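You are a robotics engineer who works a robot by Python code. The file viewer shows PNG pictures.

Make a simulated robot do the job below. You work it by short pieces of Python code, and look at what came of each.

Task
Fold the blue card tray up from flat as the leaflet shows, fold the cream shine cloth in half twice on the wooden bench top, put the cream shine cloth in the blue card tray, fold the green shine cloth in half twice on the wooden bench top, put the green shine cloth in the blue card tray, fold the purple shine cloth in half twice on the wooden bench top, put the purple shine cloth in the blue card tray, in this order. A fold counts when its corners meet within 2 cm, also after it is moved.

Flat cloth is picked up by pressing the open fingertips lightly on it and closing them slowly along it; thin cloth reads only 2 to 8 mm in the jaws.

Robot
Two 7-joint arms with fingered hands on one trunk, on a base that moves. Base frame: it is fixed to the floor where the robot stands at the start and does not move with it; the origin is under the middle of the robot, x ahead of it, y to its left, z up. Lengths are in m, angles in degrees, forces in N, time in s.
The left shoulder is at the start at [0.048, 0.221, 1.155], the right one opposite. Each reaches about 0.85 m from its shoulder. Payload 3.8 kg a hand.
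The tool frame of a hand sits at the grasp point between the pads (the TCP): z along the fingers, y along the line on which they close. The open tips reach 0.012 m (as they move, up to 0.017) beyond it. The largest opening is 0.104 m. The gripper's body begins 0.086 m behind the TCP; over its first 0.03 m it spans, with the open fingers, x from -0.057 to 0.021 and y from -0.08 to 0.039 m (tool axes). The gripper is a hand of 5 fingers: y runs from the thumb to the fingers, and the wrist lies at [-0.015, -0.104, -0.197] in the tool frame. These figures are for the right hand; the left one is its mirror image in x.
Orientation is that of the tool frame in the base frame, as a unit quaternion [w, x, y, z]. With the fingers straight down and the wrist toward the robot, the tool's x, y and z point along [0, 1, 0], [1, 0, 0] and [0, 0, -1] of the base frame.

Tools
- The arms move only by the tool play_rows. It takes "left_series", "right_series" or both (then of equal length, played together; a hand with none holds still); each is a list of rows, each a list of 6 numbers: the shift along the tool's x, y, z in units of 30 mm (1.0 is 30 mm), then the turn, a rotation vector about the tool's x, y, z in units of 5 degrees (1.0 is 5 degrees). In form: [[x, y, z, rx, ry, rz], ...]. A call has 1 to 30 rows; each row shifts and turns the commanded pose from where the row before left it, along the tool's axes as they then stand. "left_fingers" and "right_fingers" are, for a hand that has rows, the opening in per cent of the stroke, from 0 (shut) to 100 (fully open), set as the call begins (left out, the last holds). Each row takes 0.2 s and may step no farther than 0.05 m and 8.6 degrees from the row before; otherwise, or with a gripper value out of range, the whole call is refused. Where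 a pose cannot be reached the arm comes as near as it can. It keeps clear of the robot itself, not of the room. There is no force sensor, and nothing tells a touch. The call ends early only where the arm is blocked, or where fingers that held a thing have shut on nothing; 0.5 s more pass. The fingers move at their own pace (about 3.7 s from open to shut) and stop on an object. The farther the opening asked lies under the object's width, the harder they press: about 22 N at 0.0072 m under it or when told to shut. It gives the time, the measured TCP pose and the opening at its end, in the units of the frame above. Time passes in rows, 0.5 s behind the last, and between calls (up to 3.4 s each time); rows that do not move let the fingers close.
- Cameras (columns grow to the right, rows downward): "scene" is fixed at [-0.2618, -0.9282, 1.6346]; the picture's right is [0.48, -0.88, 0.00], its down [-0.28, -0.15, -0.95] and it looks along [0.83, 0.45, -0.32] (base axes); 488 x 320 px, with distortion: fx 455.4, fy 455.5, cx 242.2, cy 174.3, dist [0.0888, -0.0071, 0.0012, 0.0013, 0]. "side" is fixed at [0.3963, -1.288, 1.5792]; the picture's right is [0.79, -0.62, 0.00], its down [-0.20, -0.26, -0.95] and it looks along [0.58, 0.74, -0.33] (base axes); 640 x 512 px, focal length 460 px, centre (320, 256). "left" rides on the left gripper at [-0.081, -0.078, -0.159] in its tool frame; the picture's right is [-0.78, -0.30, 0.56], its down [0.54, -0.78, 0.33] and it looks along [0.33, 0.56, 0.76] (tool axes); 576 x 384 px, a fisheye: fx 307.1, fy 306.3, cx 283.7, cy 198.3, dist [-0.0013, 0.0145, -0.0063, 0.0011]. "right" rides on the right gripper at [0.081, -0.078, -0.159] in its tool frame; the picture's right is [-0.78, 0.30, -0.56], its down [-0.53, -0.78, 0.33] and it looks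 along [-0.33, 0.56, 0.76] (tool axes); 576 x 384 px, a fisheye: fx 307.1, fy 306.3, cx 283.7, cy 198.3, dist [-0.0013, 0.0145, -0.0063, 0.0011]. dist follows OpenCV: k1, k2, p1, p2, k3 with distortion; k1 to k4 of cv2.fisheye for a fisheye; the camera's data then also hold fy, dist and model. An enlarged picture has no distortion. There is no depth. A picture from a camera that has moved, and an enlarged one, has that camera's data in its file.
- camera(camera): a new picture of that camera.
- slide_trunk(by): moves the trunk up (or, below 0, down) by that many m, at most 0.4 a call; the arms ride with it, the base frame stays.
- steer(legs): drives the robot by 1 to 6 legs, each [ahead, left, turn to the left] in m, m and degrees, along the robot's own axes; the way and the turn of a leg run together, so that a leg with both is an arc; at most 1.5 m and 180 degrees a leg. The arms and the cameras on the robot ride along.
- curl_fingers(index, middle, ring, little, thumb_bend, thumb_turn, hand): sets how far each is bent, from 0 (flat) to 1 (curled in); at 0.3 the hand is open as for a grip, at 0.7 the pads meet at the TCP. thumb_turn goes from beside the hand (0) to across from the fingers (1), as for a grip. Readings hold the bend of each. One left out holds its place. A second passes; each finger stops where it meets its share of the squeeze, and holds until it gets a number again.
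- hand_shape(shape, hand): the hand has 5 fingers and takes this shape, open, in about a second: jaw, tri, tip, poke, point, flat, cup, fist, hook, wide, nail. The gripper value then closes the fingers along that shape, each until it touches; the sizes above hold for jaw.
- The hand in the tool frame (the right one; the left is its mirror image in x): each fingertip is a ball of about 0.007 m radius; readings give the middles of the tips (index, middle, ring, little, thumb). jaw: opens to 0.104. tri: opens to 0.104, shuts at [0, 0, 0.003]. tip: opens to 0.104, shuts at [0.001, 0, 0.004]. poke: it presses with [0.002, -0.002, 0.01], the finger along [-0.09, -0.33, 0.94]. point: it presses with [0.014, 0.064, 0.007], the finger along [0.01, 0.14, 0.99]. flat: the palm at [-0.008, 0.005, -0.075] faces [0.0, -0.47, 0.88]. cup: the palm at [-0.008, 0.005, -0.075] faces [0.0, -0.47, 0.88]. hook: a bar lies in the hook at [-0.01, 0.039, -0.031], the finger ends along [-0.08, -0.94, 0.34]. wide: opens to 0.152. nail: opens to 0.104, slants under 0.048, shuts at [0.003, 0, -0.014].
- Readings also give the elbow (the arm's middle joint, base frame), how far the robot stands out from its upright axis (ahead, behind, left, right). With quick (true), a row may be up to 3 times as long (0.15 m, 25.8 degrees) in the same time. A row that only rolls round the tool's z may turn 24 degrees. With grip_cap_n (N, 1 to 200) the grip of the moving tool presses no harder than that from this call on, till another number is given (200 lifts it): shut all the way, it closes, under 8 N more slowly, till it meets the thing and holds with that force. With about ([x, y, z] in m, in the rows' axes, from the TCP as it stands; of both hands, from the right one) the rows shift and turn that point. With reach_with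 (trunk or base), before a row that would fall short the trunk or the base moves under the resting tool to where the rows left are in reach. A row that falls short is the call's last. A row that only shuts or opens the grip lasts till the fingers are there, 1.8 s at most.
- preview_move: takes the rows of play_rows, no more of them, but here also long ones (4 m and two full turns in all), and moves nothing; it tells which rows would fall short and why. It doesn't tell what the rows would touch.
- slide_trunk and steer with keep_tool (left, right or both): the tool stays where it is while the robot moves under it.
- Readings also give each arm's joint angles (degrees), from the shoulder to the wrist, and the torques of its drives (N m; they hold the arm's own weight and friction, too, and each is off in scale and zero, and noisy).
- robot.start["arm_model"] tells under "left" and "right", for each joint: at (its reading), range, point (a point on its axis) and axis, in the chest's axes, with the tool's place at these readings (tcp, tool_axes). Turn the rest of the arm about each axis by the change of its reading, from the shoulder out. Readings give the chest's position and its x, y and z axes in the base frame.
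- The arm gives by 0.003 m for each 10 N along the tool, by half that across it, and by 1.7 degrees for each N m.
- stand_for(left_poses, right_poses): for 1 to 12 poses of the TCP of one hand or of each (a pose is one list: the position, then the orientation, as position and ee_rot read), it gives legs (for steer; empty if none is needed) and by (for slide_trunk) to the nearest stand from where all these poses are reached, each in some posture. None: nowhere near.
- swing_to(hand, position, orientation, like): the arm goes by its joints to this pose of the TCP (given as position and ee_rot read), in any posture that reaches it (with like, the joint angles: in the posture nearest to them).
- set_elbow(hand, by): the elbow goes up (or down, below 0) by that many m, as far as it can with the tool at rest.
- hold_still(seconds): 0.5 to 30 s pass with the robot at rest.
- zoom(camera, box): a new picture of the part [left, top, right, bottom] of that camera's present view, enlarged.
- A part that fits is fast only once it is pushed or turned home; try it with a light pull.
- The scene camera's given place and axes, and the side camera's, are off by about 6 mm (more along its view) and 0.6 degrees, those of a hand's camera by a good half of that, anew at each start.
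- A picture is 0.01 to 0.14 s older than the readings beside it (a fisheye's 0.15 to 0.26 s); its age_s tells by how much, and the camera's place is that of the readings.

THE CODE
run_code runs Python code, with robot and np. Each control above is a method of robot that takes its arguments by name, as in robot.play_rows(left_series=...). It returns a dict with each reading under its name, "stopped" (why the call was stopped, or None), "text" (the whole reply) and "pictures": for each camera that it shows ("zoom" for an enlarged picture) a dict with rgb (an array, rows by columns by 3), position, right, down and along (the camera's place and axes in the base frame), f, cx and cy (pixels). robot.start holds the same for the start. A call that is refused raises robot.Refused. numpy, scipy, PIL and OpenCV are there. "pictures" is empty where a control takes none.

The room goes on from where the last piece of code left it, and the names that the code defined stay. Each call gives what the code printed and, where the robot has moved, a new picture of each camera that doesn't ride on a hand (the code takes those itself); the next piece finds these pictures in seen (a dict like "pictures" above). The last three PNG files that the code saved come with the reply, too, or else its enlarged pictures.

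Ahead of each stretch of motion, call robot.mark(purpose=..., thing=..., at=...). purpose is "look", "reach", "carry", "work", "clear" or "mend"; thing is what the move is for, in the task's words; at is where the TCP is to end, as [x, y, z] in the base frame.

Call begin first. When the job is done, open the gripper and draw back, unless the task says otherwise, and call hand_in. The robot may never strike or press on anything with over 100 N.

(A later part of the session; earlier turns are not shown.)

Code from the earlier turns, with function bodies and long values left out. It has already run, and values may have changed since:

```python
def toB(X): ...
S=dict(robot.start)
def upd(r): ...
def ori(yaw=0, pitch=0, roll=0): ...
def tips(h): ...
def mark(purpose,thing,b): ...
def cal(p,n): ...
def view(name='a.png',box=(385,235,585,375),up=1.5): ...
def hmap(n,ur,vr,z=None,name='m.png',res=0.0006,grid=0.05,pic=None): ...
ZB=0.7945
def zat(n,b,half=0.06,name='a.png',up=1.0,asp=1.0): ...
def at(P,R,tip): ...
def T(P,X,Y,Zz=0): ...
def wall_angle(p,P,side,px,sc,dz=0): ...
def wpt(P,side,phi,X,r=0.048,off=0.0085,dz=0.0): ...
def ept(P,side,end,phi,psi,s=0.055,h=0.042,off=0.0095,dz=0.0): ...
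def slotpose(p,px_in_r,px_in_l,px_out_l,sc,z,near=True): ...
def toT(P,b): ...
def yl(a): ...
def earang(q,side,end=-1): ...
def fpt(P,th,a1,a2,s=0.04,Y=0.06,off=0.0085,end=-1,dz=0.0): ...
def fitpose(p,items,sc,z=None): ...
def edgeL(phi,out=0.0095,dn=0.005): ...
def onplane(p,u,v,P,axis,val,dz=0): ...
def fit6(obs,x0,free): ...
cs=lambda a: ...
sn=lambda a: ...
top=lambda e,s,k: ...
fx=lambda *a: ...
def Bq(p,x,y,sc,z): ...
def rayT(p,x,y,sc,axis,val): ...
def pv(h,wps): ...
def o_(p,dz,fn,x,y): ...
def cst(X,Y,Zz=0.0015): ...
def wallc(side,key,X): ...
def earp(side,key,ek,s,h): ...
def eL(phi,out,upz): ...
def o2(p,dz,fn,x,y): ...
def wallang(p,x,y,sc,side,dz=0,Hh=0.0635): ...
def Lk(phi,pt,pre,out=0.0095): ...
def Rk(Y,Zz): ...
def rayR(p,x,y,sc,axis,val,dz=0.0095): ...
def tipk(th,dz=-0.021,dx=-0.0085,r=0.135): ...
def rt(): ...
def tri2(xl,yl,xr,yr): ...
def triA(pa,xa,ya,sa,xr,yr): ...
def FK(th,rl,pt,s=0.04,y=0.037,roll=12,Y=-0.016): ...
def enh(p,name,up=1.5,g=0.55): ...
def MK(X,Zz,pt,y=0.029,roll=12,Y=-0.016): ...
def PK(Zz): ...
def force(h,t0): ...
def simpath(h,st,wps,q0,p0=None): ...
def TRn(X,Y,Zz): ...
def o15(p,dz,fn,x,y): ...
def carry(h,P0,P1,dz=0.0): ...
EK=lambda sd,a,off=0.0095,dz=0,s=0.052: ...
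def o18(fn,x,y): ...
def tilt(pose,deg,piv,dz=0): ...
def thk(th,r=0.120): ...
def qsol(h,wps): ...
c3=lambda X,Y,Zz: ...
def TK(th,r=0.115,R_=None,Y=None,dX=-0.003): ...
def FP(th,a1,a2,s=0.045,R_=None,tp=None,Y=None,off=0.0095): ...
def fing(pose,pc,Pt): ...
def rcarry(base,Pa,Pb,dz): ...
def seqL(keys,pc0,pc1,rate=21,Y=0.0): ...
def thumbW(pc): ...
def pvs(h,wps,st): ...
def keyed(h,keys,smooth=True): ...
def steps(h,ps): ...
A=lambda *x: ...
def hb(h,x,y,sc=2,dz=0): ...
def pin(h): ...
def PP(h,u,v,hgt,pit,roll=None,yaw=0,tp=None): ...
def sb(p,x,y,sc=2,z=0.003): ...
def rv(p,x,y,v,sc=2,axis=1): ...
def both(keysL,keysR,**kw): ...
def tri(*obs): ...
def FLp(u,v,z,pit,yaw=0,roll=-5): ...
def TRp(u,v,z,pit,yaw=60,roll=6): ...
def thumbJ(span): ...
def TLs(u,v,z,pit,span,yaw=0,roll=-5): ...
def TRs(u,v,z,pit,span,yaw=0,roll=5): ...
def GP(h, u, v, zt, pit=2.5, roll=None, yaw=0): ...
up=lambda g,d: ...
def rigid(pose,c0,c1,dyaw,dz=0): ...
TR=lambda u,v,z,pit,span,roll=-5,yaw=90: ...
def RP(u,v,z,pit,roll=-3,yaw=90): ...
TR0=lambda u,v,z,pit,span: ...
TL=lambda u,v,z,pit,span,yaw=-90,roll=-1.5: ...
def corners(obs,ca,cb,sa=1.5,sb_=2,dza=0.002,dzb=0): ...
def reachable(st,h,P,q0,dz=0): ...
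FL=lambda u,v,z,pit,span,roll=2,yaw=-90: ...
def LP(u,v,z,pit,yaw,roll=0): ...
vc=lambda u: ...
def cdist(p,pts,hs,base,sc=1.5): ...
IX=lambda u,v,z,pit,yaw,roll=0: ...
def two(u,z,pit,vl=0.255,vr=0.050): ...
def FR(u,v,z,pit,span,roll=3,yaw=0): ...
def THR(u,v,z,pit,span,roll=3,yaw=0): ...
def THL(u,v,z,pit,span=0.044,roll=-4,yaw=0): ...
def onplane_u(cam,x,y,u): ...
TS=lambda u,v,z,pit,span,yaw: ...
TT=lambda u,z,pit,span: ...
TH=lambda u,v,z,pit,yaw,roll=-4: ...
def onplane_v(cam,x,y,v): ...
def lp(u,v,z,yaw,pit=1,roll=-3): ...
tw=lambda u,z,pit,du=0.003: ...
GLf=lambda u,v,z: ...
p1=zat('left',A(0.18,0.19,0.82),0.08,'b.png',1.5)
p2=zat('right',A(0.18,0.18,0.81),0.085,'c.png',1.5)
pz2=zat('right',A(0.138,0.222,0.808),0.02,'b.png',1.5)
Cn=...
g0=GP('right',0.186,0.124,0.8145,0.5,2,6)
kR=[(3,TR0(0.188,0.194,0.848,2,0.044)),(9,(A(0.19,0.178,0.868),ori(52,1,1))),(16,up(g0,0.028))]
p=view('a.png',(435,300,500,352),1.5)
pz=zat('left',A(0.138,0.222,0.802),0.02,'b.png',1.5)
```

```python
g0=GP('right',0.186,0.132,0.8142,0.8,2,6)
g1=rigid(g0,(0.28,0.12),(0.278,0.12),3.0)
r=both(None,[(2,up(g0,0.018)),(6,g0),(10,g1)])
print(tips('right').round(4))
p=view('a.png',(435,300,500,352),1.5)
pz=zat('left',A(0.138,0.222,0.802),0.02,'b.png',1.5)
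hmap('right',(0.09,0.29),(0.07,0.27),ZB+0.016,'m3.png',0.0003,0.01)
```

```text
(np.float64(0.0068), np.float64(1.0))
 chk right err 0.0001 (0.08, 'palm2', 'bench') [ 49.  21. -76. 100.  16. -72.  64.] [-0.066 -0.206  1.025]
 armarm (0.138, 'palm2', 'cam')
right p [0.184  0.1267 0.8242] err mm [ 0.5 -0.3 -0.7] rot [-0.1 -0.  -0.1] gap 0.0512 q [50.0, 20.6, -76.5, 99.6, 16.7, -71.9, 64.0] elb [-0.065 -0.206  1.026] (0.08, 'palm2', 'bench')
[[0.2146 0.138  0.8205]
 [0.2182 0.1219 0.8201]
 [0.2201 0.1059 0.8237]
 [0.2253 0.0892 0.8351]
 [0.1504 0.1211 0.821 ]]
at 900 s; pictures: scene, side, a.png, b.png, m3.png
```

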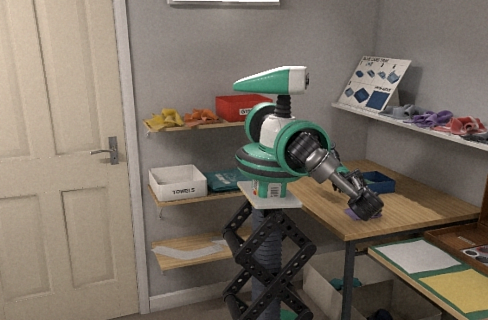

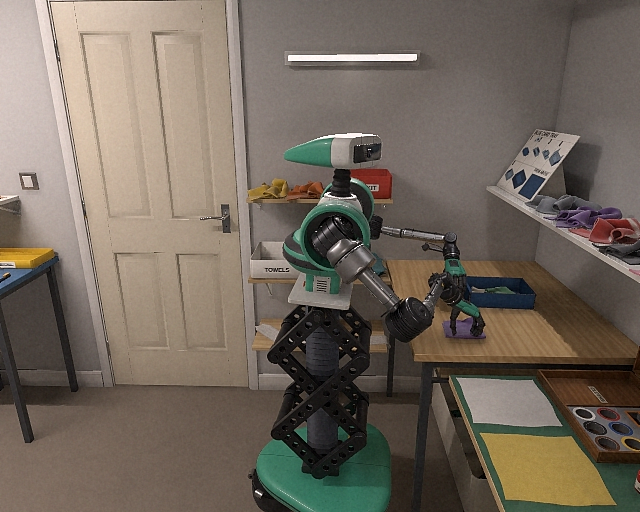

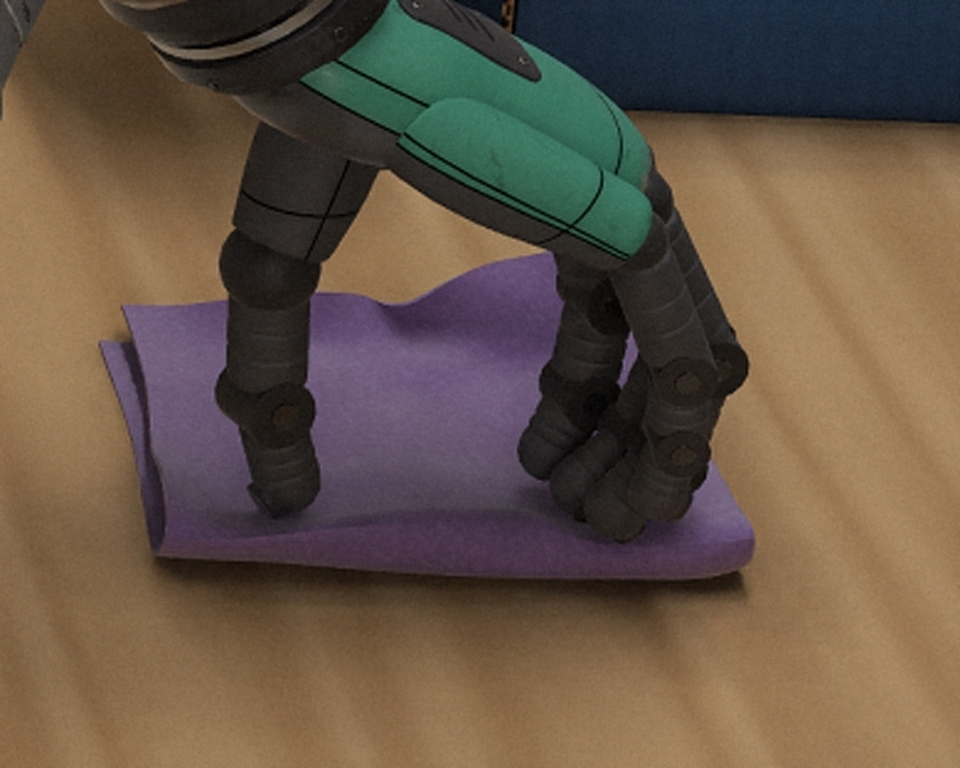

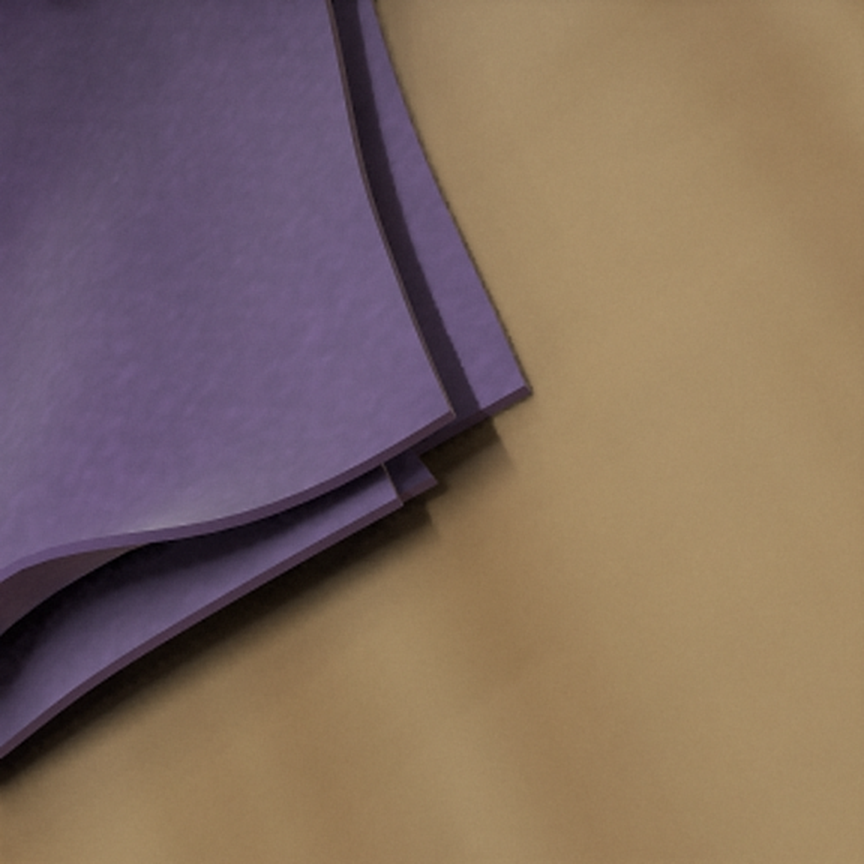

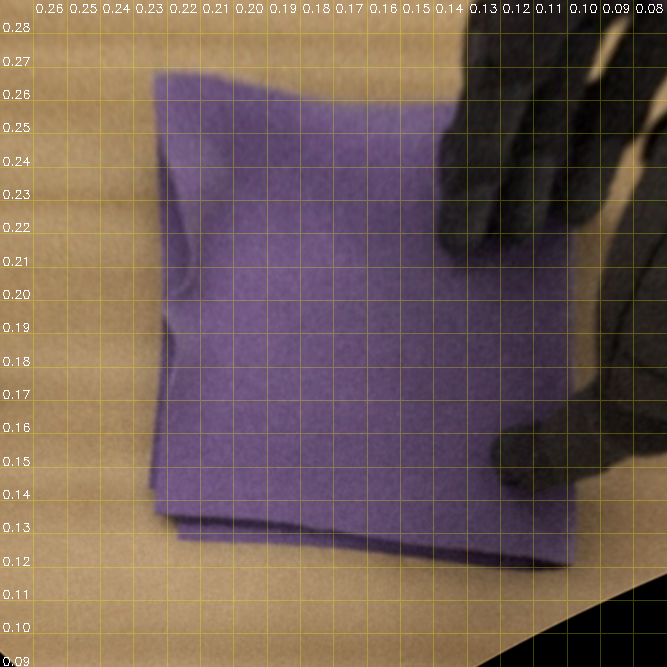

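```python
g1b=GP('right',g1[0][0],g1[0][1],0.8132,2.2,2,9)
g2=rigid(g1b,(0.25,0.125),(0.2465,0.125),3.5)
r=both(None,[(2,g1b),(7,g2)])
print(tips('right').round(4))
p=view('a.png',(435,300,500,352),1.5)
pz=zat('left',A(0.138,0.222,0.802),0.02,'b.png',1.5)
hmap('right',(0.09,0.29),(0.07,0.27),ZB+0.016,'m3.png',0.0003,0.01)
```

```text
(np.float64(0.0015), np.float64(1.0))
 chk right err 0.0001 (0.079, 'palm2', 'bench') [ 50.  23. -77. 102.  17. -69.  62.] [-0.069 -0.218  1.028]
 armarm (0.151, 'palm2', 'cam')
right p [0.1801 0.1231 0.8234] err mm [ 0.1  0.1 -0.5] rot [-0.1 -0.1 -0. ] gap 0.0512 q [49.6, 23.1, -77.2, 101.7, 16.3, -68.8, 61.8] elb [-0.07  -0.218  1.027] (0.078, 'palm2', 'bench')
[[0.21   0.1362 0.8205]
 [0.2147 0.1205 0.8202]
 [0.2174 0.1046 0.8238]
 [0.2233 0.0882 0.8353]
 [0.147  0.1154 0.8193]]
at 902 s; pictures: scene, side, a.png, b.png, m3.png
```

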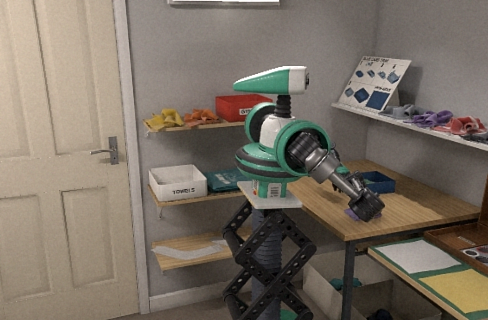

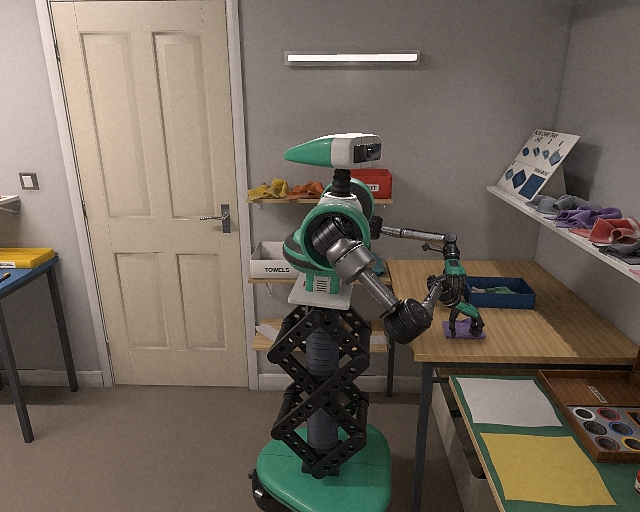

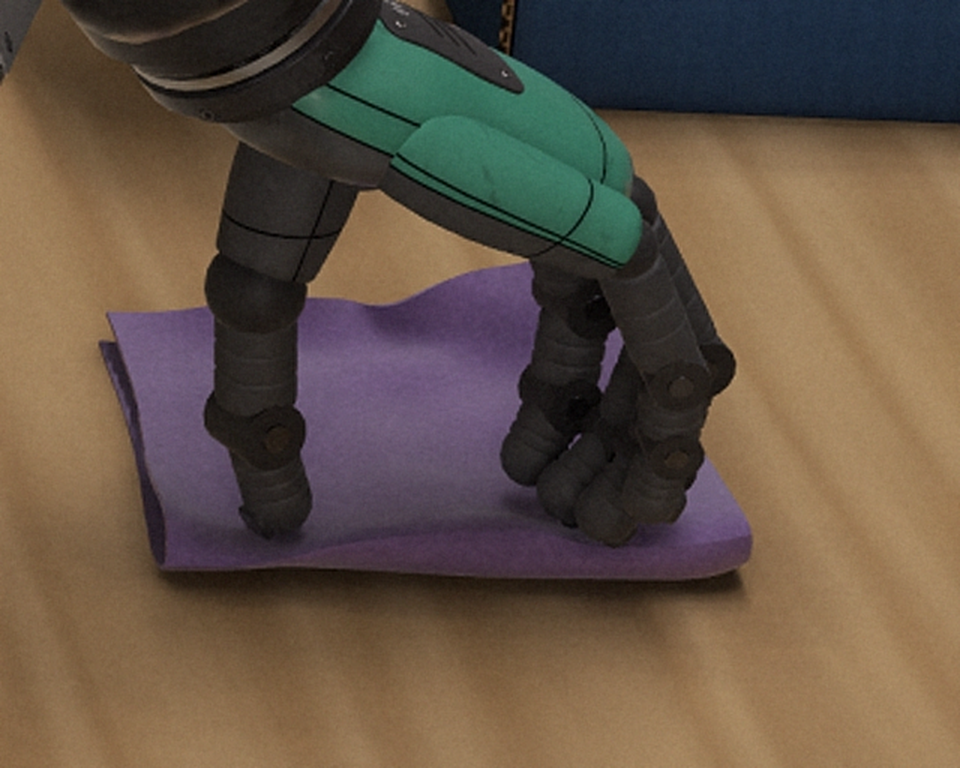

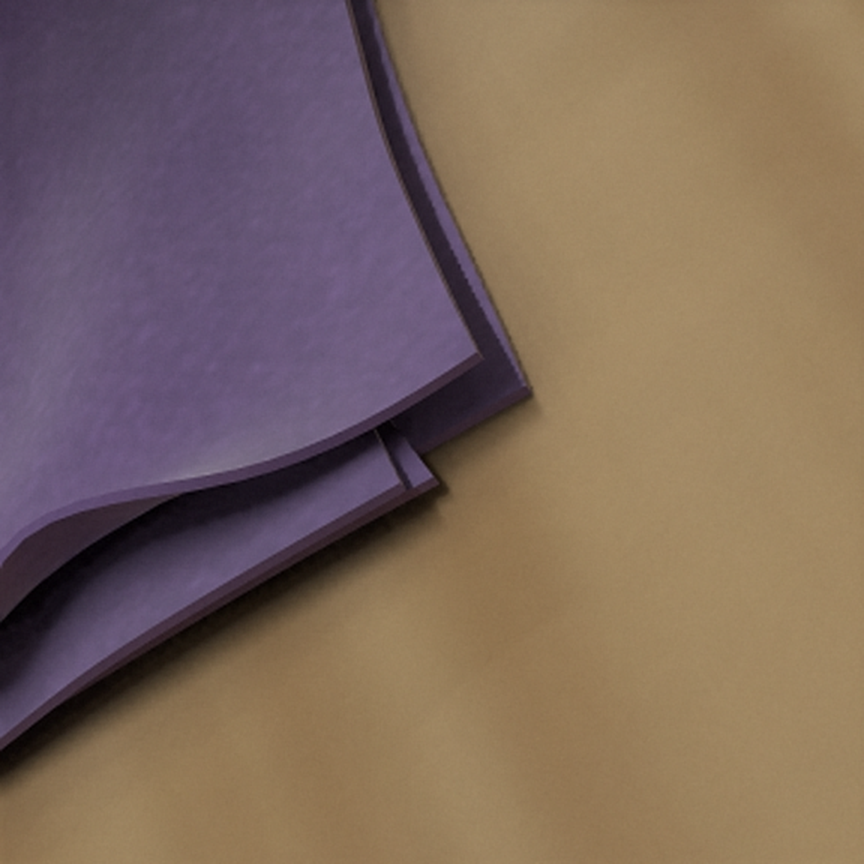

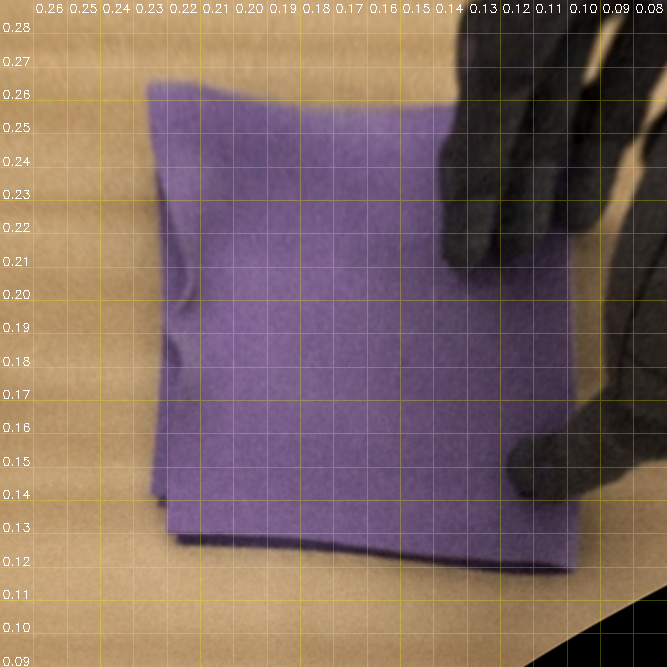

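```python
cdist(pz,{'RB':(481,353),'RT':(404,484),'LT':(438,479),'LB':(530,388)},[0.0075,0.005,0.0027,0.0],0.8009)
pf=zat('left',A(0.235,0.222,0.808),0.045,'a.png',1.5)
pg=zat('right',A(0.245,0.222,0.815),0.04,'b.png',1.5)
```

```text
RB [0.1293 0.2243 0.8084]
RT [0.1414 0.2305 0.8059]
LT [0.1388 0.2299 0.8036]
LB [0.1278 0.2234 0.8009]
{'RBRT': (0.0138, 0.0136), 'RBLT': (0.012, 0.011), 'RBLB': (0.0077, 0.0017), 'RTLT': (0.0035, 0.0027), 'RTLB': (0.0161, 0.0153), 'LTLB': (0.013, 0.0127)}
at 902 s; pictures: a.png, b.png
```

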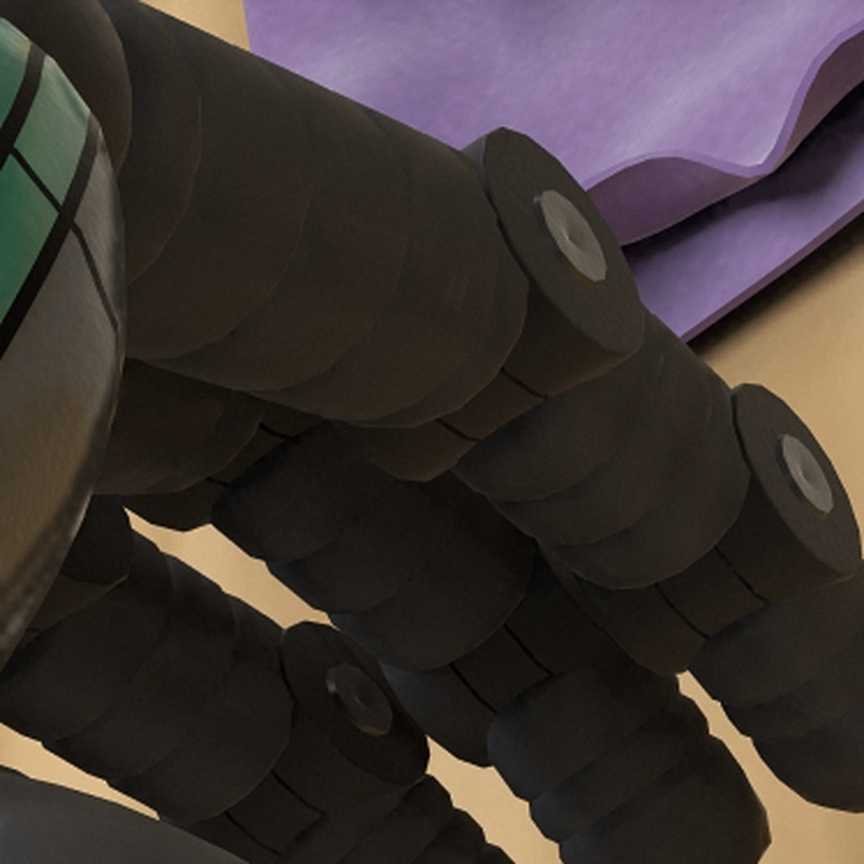

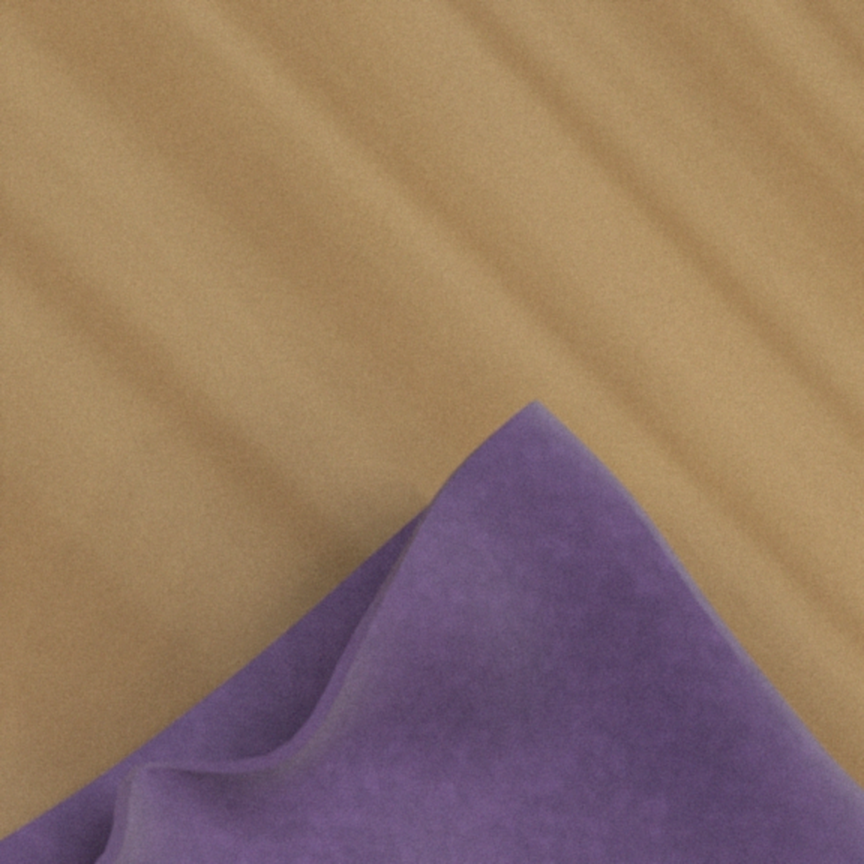

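```python
kR=[(3,up(g2,0.022)),(9,TS(0.226,0.197,0.846,19,0.066,14)),(12,TS(0.236,0.202,0.830,22,0.066,14)),(15,TS(0.241,0.203,0.8165,22,0.066,14)),(18,TS(0.241,0.203,0.8165,22,0.066,14))]
mark('work','purple shine cloth',kR[-1][1][0])
r=both(None,kR)
print(tips('right').round(4))
p=view('a.png',(435,300,500,352),1.5)
pz=zat('left',A(0.138,0.222,0.802),0.02,'b.png',1.5)
p2=zat('right',A(0.20,0.19,0.81),0.08,'c.png',1.5)
```

```text
(np.float64(0.0263), np.float64(3.9))
 chk right err 0.0001 (0.082, 'palm2', 'bench') [ 51.   6. -81.  78.  -8. -55.  72.] [-0.047 -0.132  1.023]
 armarm (0.073, 'palm2', 'cam')
right p [0.2706 0.2106 0.8317] err mm [-0.   0.2  0.1] rot [-0.3  0.3 -0.3] gap 0.0512 q [51.8, 5.5, -81.0, 78.2, -6.8, -55.3, 72.3] elb [-0.046 -0.131  1.025] (0.083, 'palm2', 'bench')
[[0.2996 0.2241 0.8393]
 [0.3044 0.2083 0.84  ]
 [0.3061 0.1923 0.8436]
 [0.3083 0.1755 0.8559]
 [0.2409 0.2028 0.8166]]
at 905 s; pictures: scene, side, a.png, b.png, c.png
```

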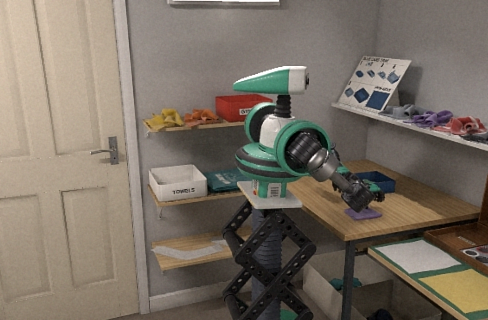

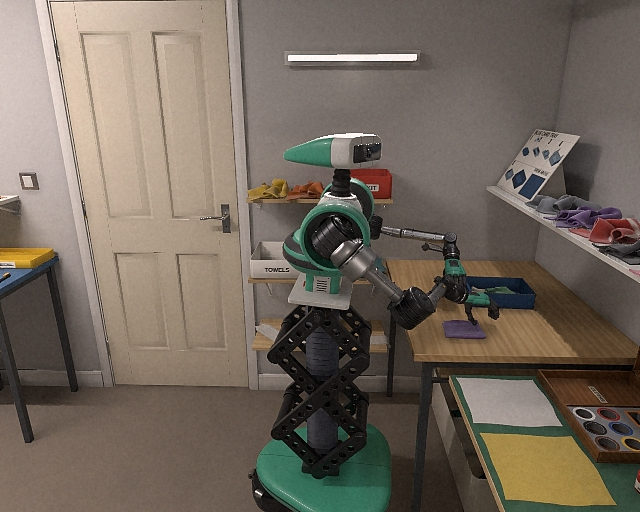

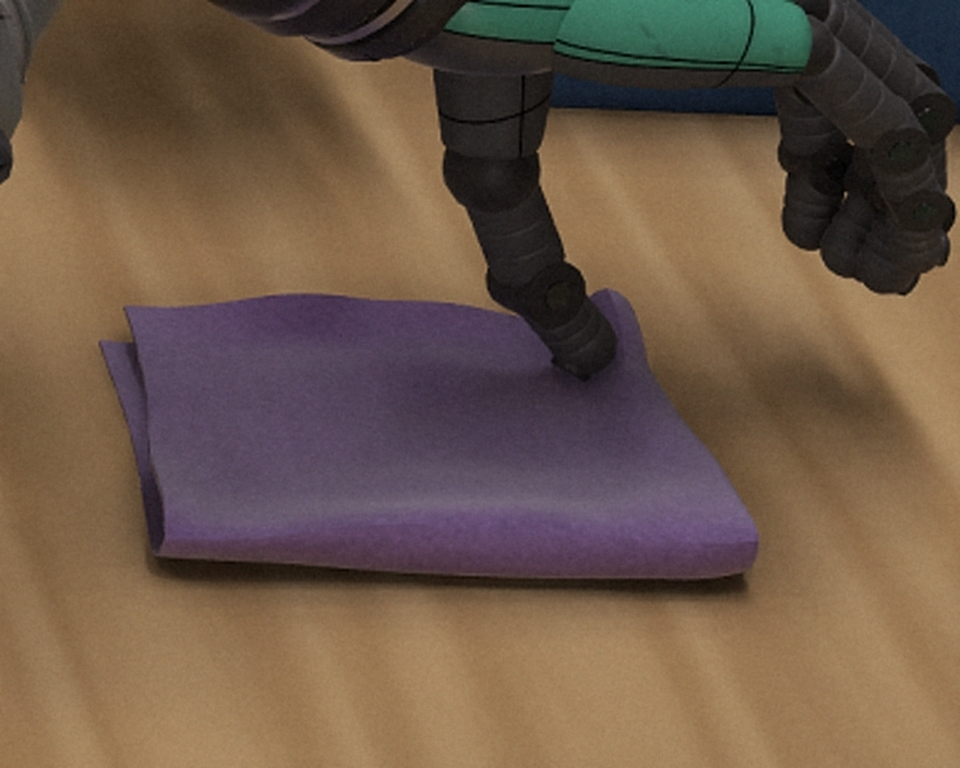

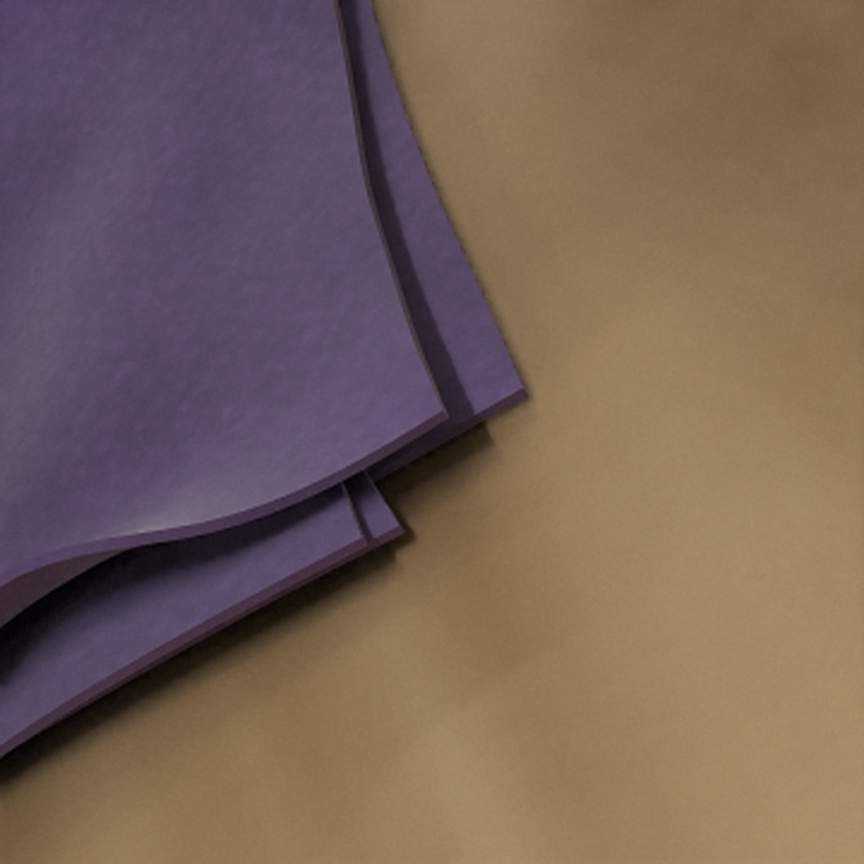

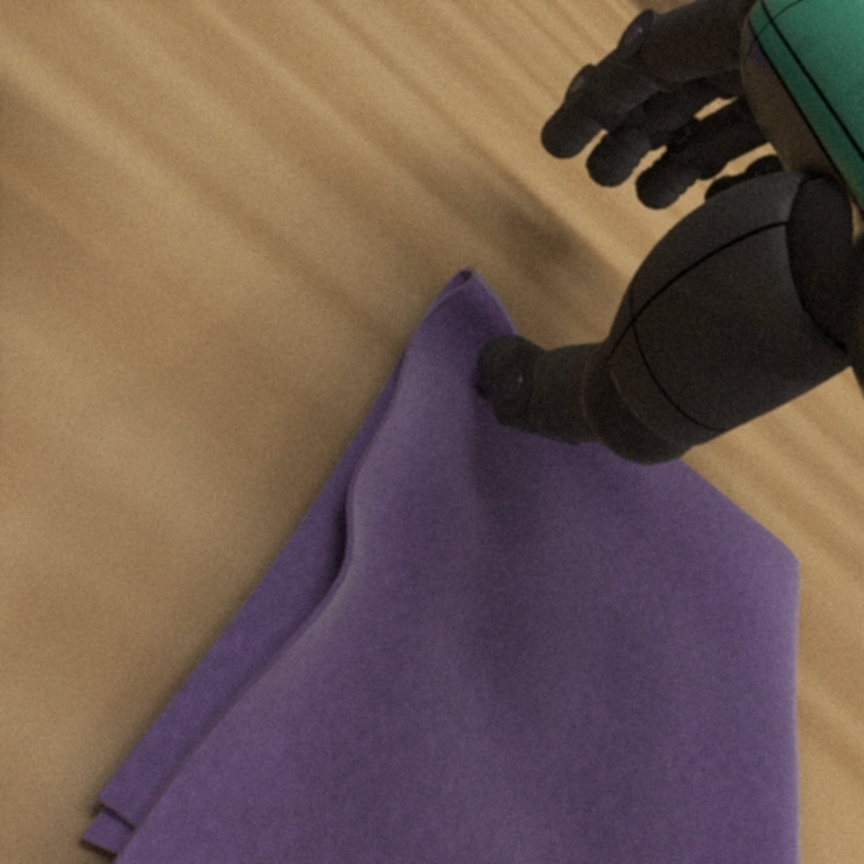

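```python
cdist(pz,{'RB':(444,411),'RT':(365,541),'LT':(403,530),'LB':(525,390)},[0.0075,0.005,0.0027,0.0],0.8009)
mark('mend','purple shine cloth',TS(0.231,0.202,0.8175,22,0.066,14)[0])
r=both(None,[(6,TS(0.231,0.202,0.8175,22,0.066,14))])
print(tips('right').round(4))
p=view('a.png',(435,300,500,352),1.5)
pz=zat('left',A(0.138,0.222,0.802),0.02,'b.png',1.5)
p2=zat('right',A(0.20,0.19,0.81),0.08,'c.png',1.5)
```

```text
RB [0.1344 0.2278 0.8084]
RT [0.1466 0.2337 0.8059]
LT [0.1435 0.2328 0.8036]
LB [0.128  0.2229 0.8009]
{'RBRT': (0.0138, 0.0136), 'RBLT': (0.0114, 0.0103), 'RBLB': (0.011, 0.008), 'RTLT': (0.004, 0.0033), 'RTLB': (0.0221, 0.0215), 'LTLB': (0.0185, 0.0183)}
(np.float64(0.0022), np.float64(0.0))
 chk right err 0.0 (0.082, 'palm2', 'bench') [ 51.   7. -81.  81.  -8. -56.  73.] [-0.049 -0.137  1.022]
 armarm (0.073, 'palm2', 'cam')
right p [0.2604 0.2099 0.8324] err mm [-0.3  0.5 -0.2] rot [-0.3  0.3 -0.3] gap 0.0512 q [50.9, 6.6, -81.1, 80.9, -7.6, -56.8, 72.5] elb [-0.05  -0.135  1.022] (0.084, 'palm2', 'bench')
[[0.2893 0.2234 0.84  ]
 [0.2941 0.2077 0.8407]
 [0.2959 0.1916 0.8443]
 [0.298  0.1748 0.8566]
 [0.2304 0.204  0.8156]]
at 907 s; pictures: scene, side, a.png, b.png, c.png
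```

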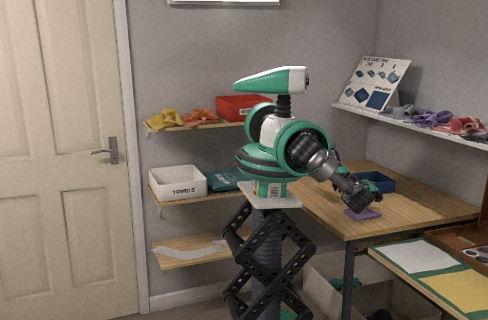

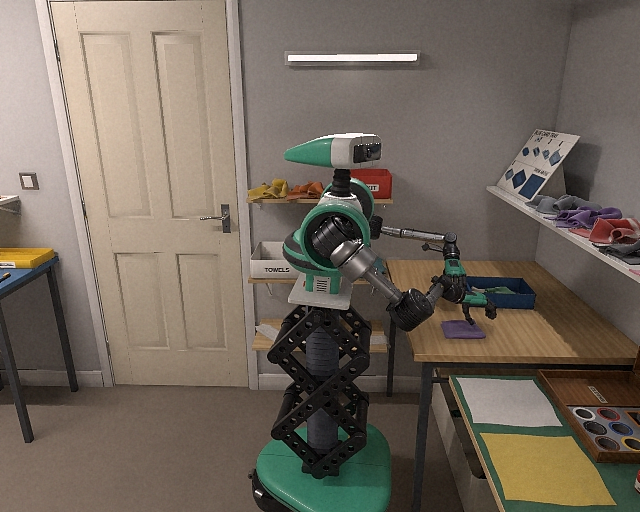

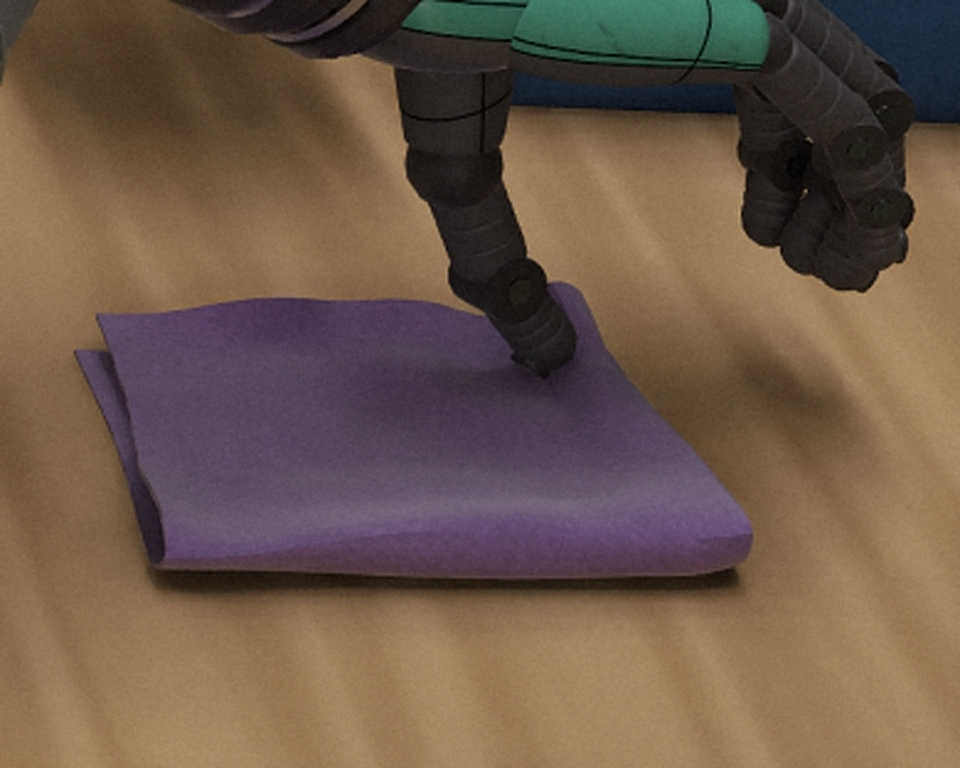

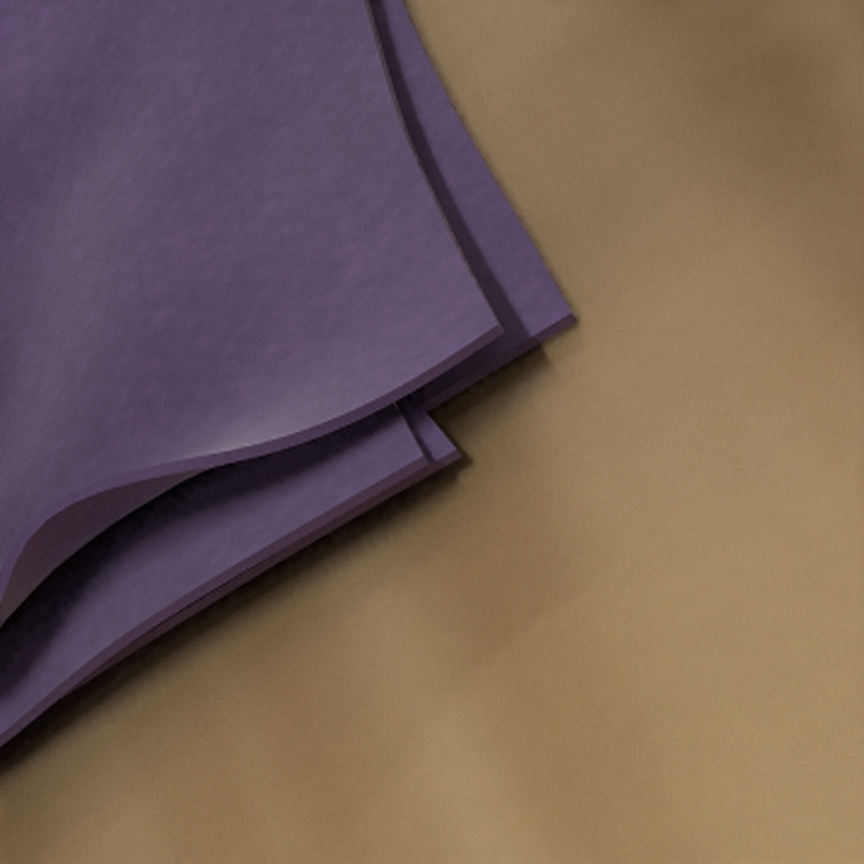

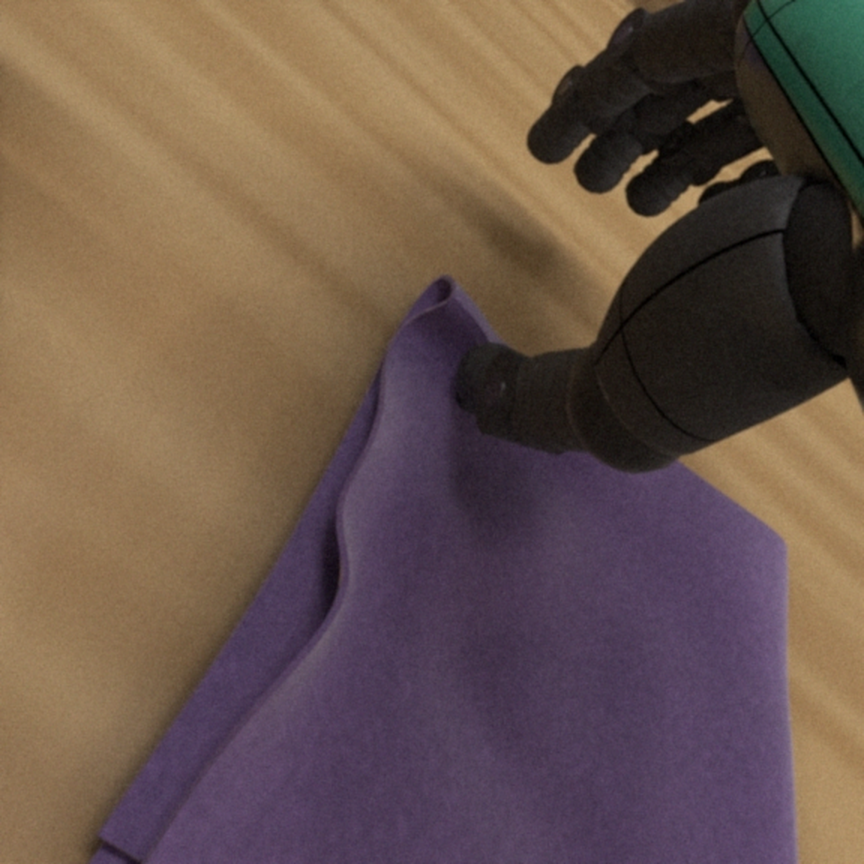

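```python
cdist(pz,{'RB':(500,327),'RT':(428,458),'LT':(462,452),'LB':(577,316)},[0.0075,0.005,0.0027,0.0],0.8009)
hov=GP('right',0.143,0.214,0.842,0,-4,36)
kR=[(3,TS(0.231,0.202,0.843,20,0.066,14)),(13,hov)]
mark('mend','purple shine cloth',hov[0])
r=both(None,kR,rf=28)
r=upd(robot.curl_fingers(index=0.58,middle=0.82,ring=0.82,little=0.82,thumb_bend=0.6,hand='right'));print(r['stopped'])
print(S['right_fingertips'],tips('right').round(4))
pz=zat('left',A(0.136,0.218,0.802),0.03,'b.png',1.5)
hmap('right',(0.10,0.20),(0.16,0.26),ZB+0.0115,'m3.png',0.00012,0.01)
hmap('left',(0.10,0.20),(0.16,0.26),ZB+0.0075,'m2.png',0.00012,0.01)
```

```text
RB [0.1266 0.2225 0.8084]
RT [0.1383 0.2292 0.8059]
LT [0.1356 0.2285 0.8036]
LB [0.1208 0.2184 0.8009]
{'RBRT': (0.0136, 0.0134), 'RBLT': (0.0118, 0.0108), 'RBLB': (0.0103, 0.0071), 'RTLT': (0.0036, 0.0027), 'RTLB': (0.0211, 0.0205), 'LTLB': (0.0181, 0.0179)}
(np.float64(0.0167), np.float64(4.0))
 chk right err 0.0001 (0.092, 'palm2', 'bench') [ 58.  12. -83.  99.  26. -69.  45.] [-0.033 -0.165  1.048]
 armarm (0.08, 'palm2', 'cam')
right p [0.1425 0.2143 0.8521] err mm [-0.5  0.3 -0.6] rot [ 0.2 -0.1  0. ] gap 0.0281 q [57.4, 12.0, -83.3, 98.9, 25.9, -68.7, 45.2] elb [-0.033 -0.165  1.048] (0.109, 'palm2', 'bench')
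None
[[0.0062, 0.0239, 0.0043], [-0.0091, -0.0104, -0.0148], [-0.0252, -0.0114, -0.0164], [-0.0356, -0.0068, -0.0223], [0.0004, -0.0204, 0.0026]] [[0.159  0.2332 0.8473]
 [0.1394 0.2017 0.8673]
 [0.148  0.1882 0.8699]
 [0.1575 0.1828 0.8765]
 [0.1265 0.2025 0.8492]]
at 911 s; pictures: scene, side, b.png, m3.png, m2.png
```

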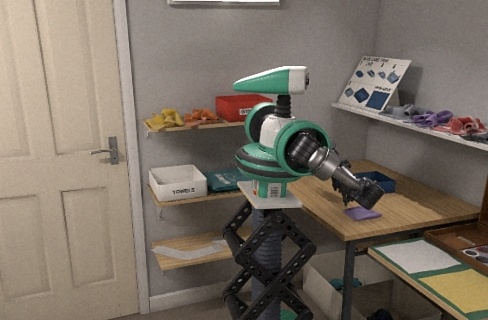

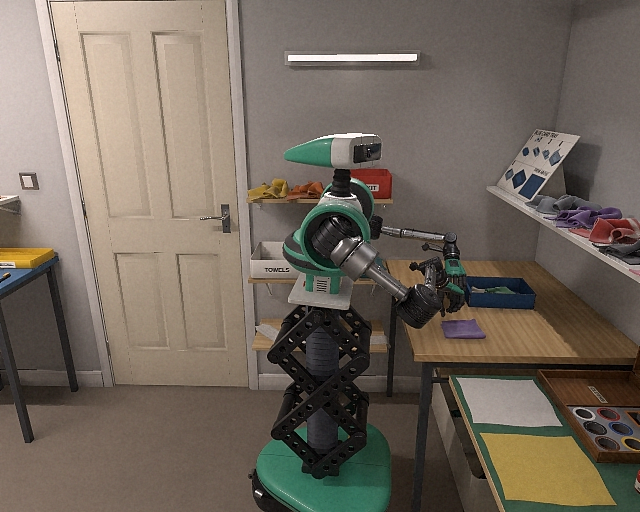

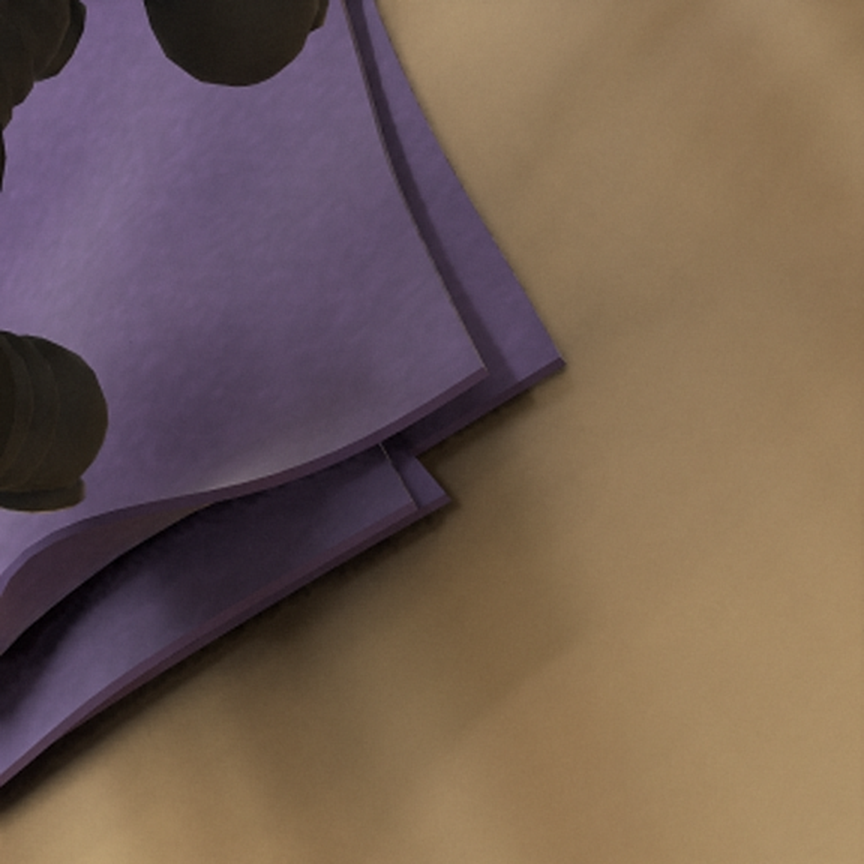

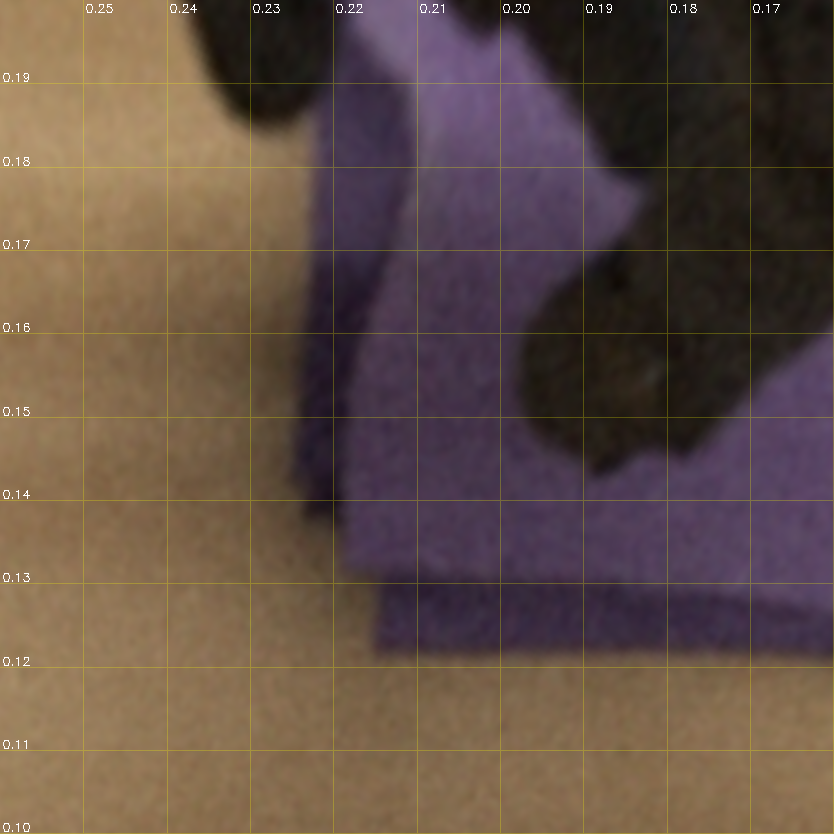

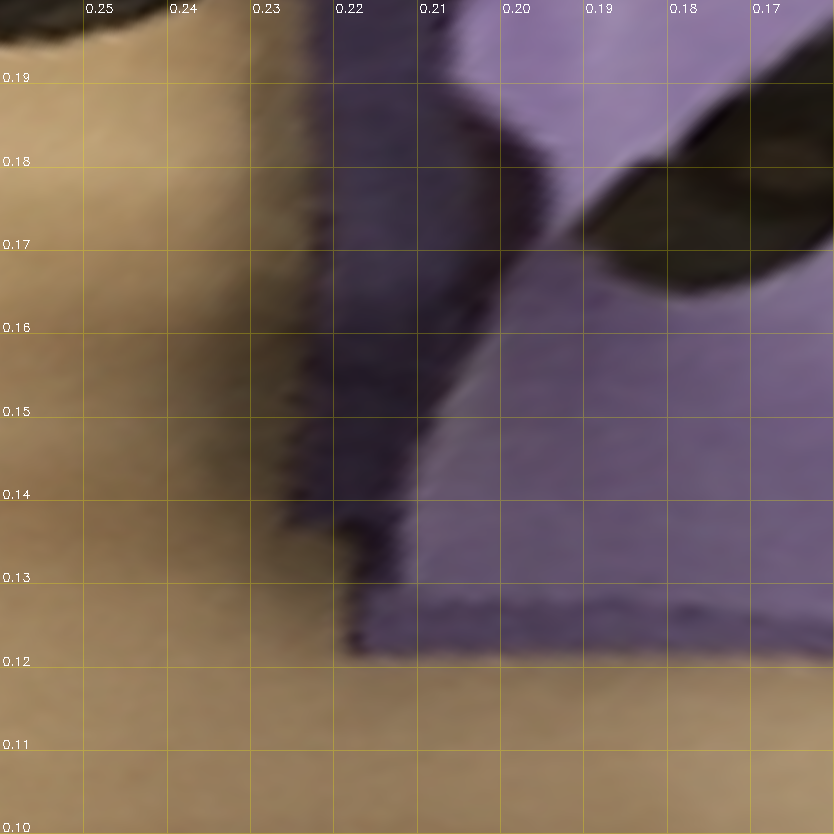

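```python
pc_=cal(robot.camera(camera='right')['pictures']['right'],'right');c=toB(pc_['position'])
for t in tips('right')[[0,4]]: print((c+(t-c)*(ZB+0.0115-c[2])/(t[2]-c[2])).round(4))
thR=np.array(S['right_fingertips'][4])
PT=lambda u,v,z,pit=2,yaw=24,roll=-4: at(A(u,v,z),ori(yaw,pit,roll),thR)
r=both(None,[(6,PT(0.1265,0.197,0.823))])
print(tips('right').round(4))
pz=zat('left',A(0.143,0.212,0.805),0.035,'b.png',1.5)
pr=zat('right',A(0.143,0.212,0.812),0.04,'a.png',1.5)
p=view('c.png',(435,312,470,340),1.5)
```

```text
[0.1944 0.2308 0.806 ]
[0.1548 0.1913 0.806 ]
(np.float64(0.006), np.float64(2.6))
 chk right err 0.0 (0.083, 'palm2', 'bench') [ 53.  11. -84.  97.  15. -73.  58.] [-0.046 -0.158  1.029]
 armarm (0.085, 'palm2', 'palm2')
right p [0.1459 0.2056 0.8252] err mm [ 0.8  0.5 -1.1] rot [ 0.  -0.2 -0.2] gap 0.0304 q [52.6, 10.7, -84.1, 97.1, 14.6, -72.6, 57.6] elb [-0.047 -0.157  1.027] (0.083, 'palm2', 'bench')
[[0.1656 0.2206 0.8214]
 [0.1373 0.1926 0.8455]
 [0.1412 0.1789 0.8514]
 [0.1492 0.1705 0.8578]
 [0.1273 0.1976 0.8218]]
at 913 s; pictures: scene, side, b.png, a.png, c.png
```

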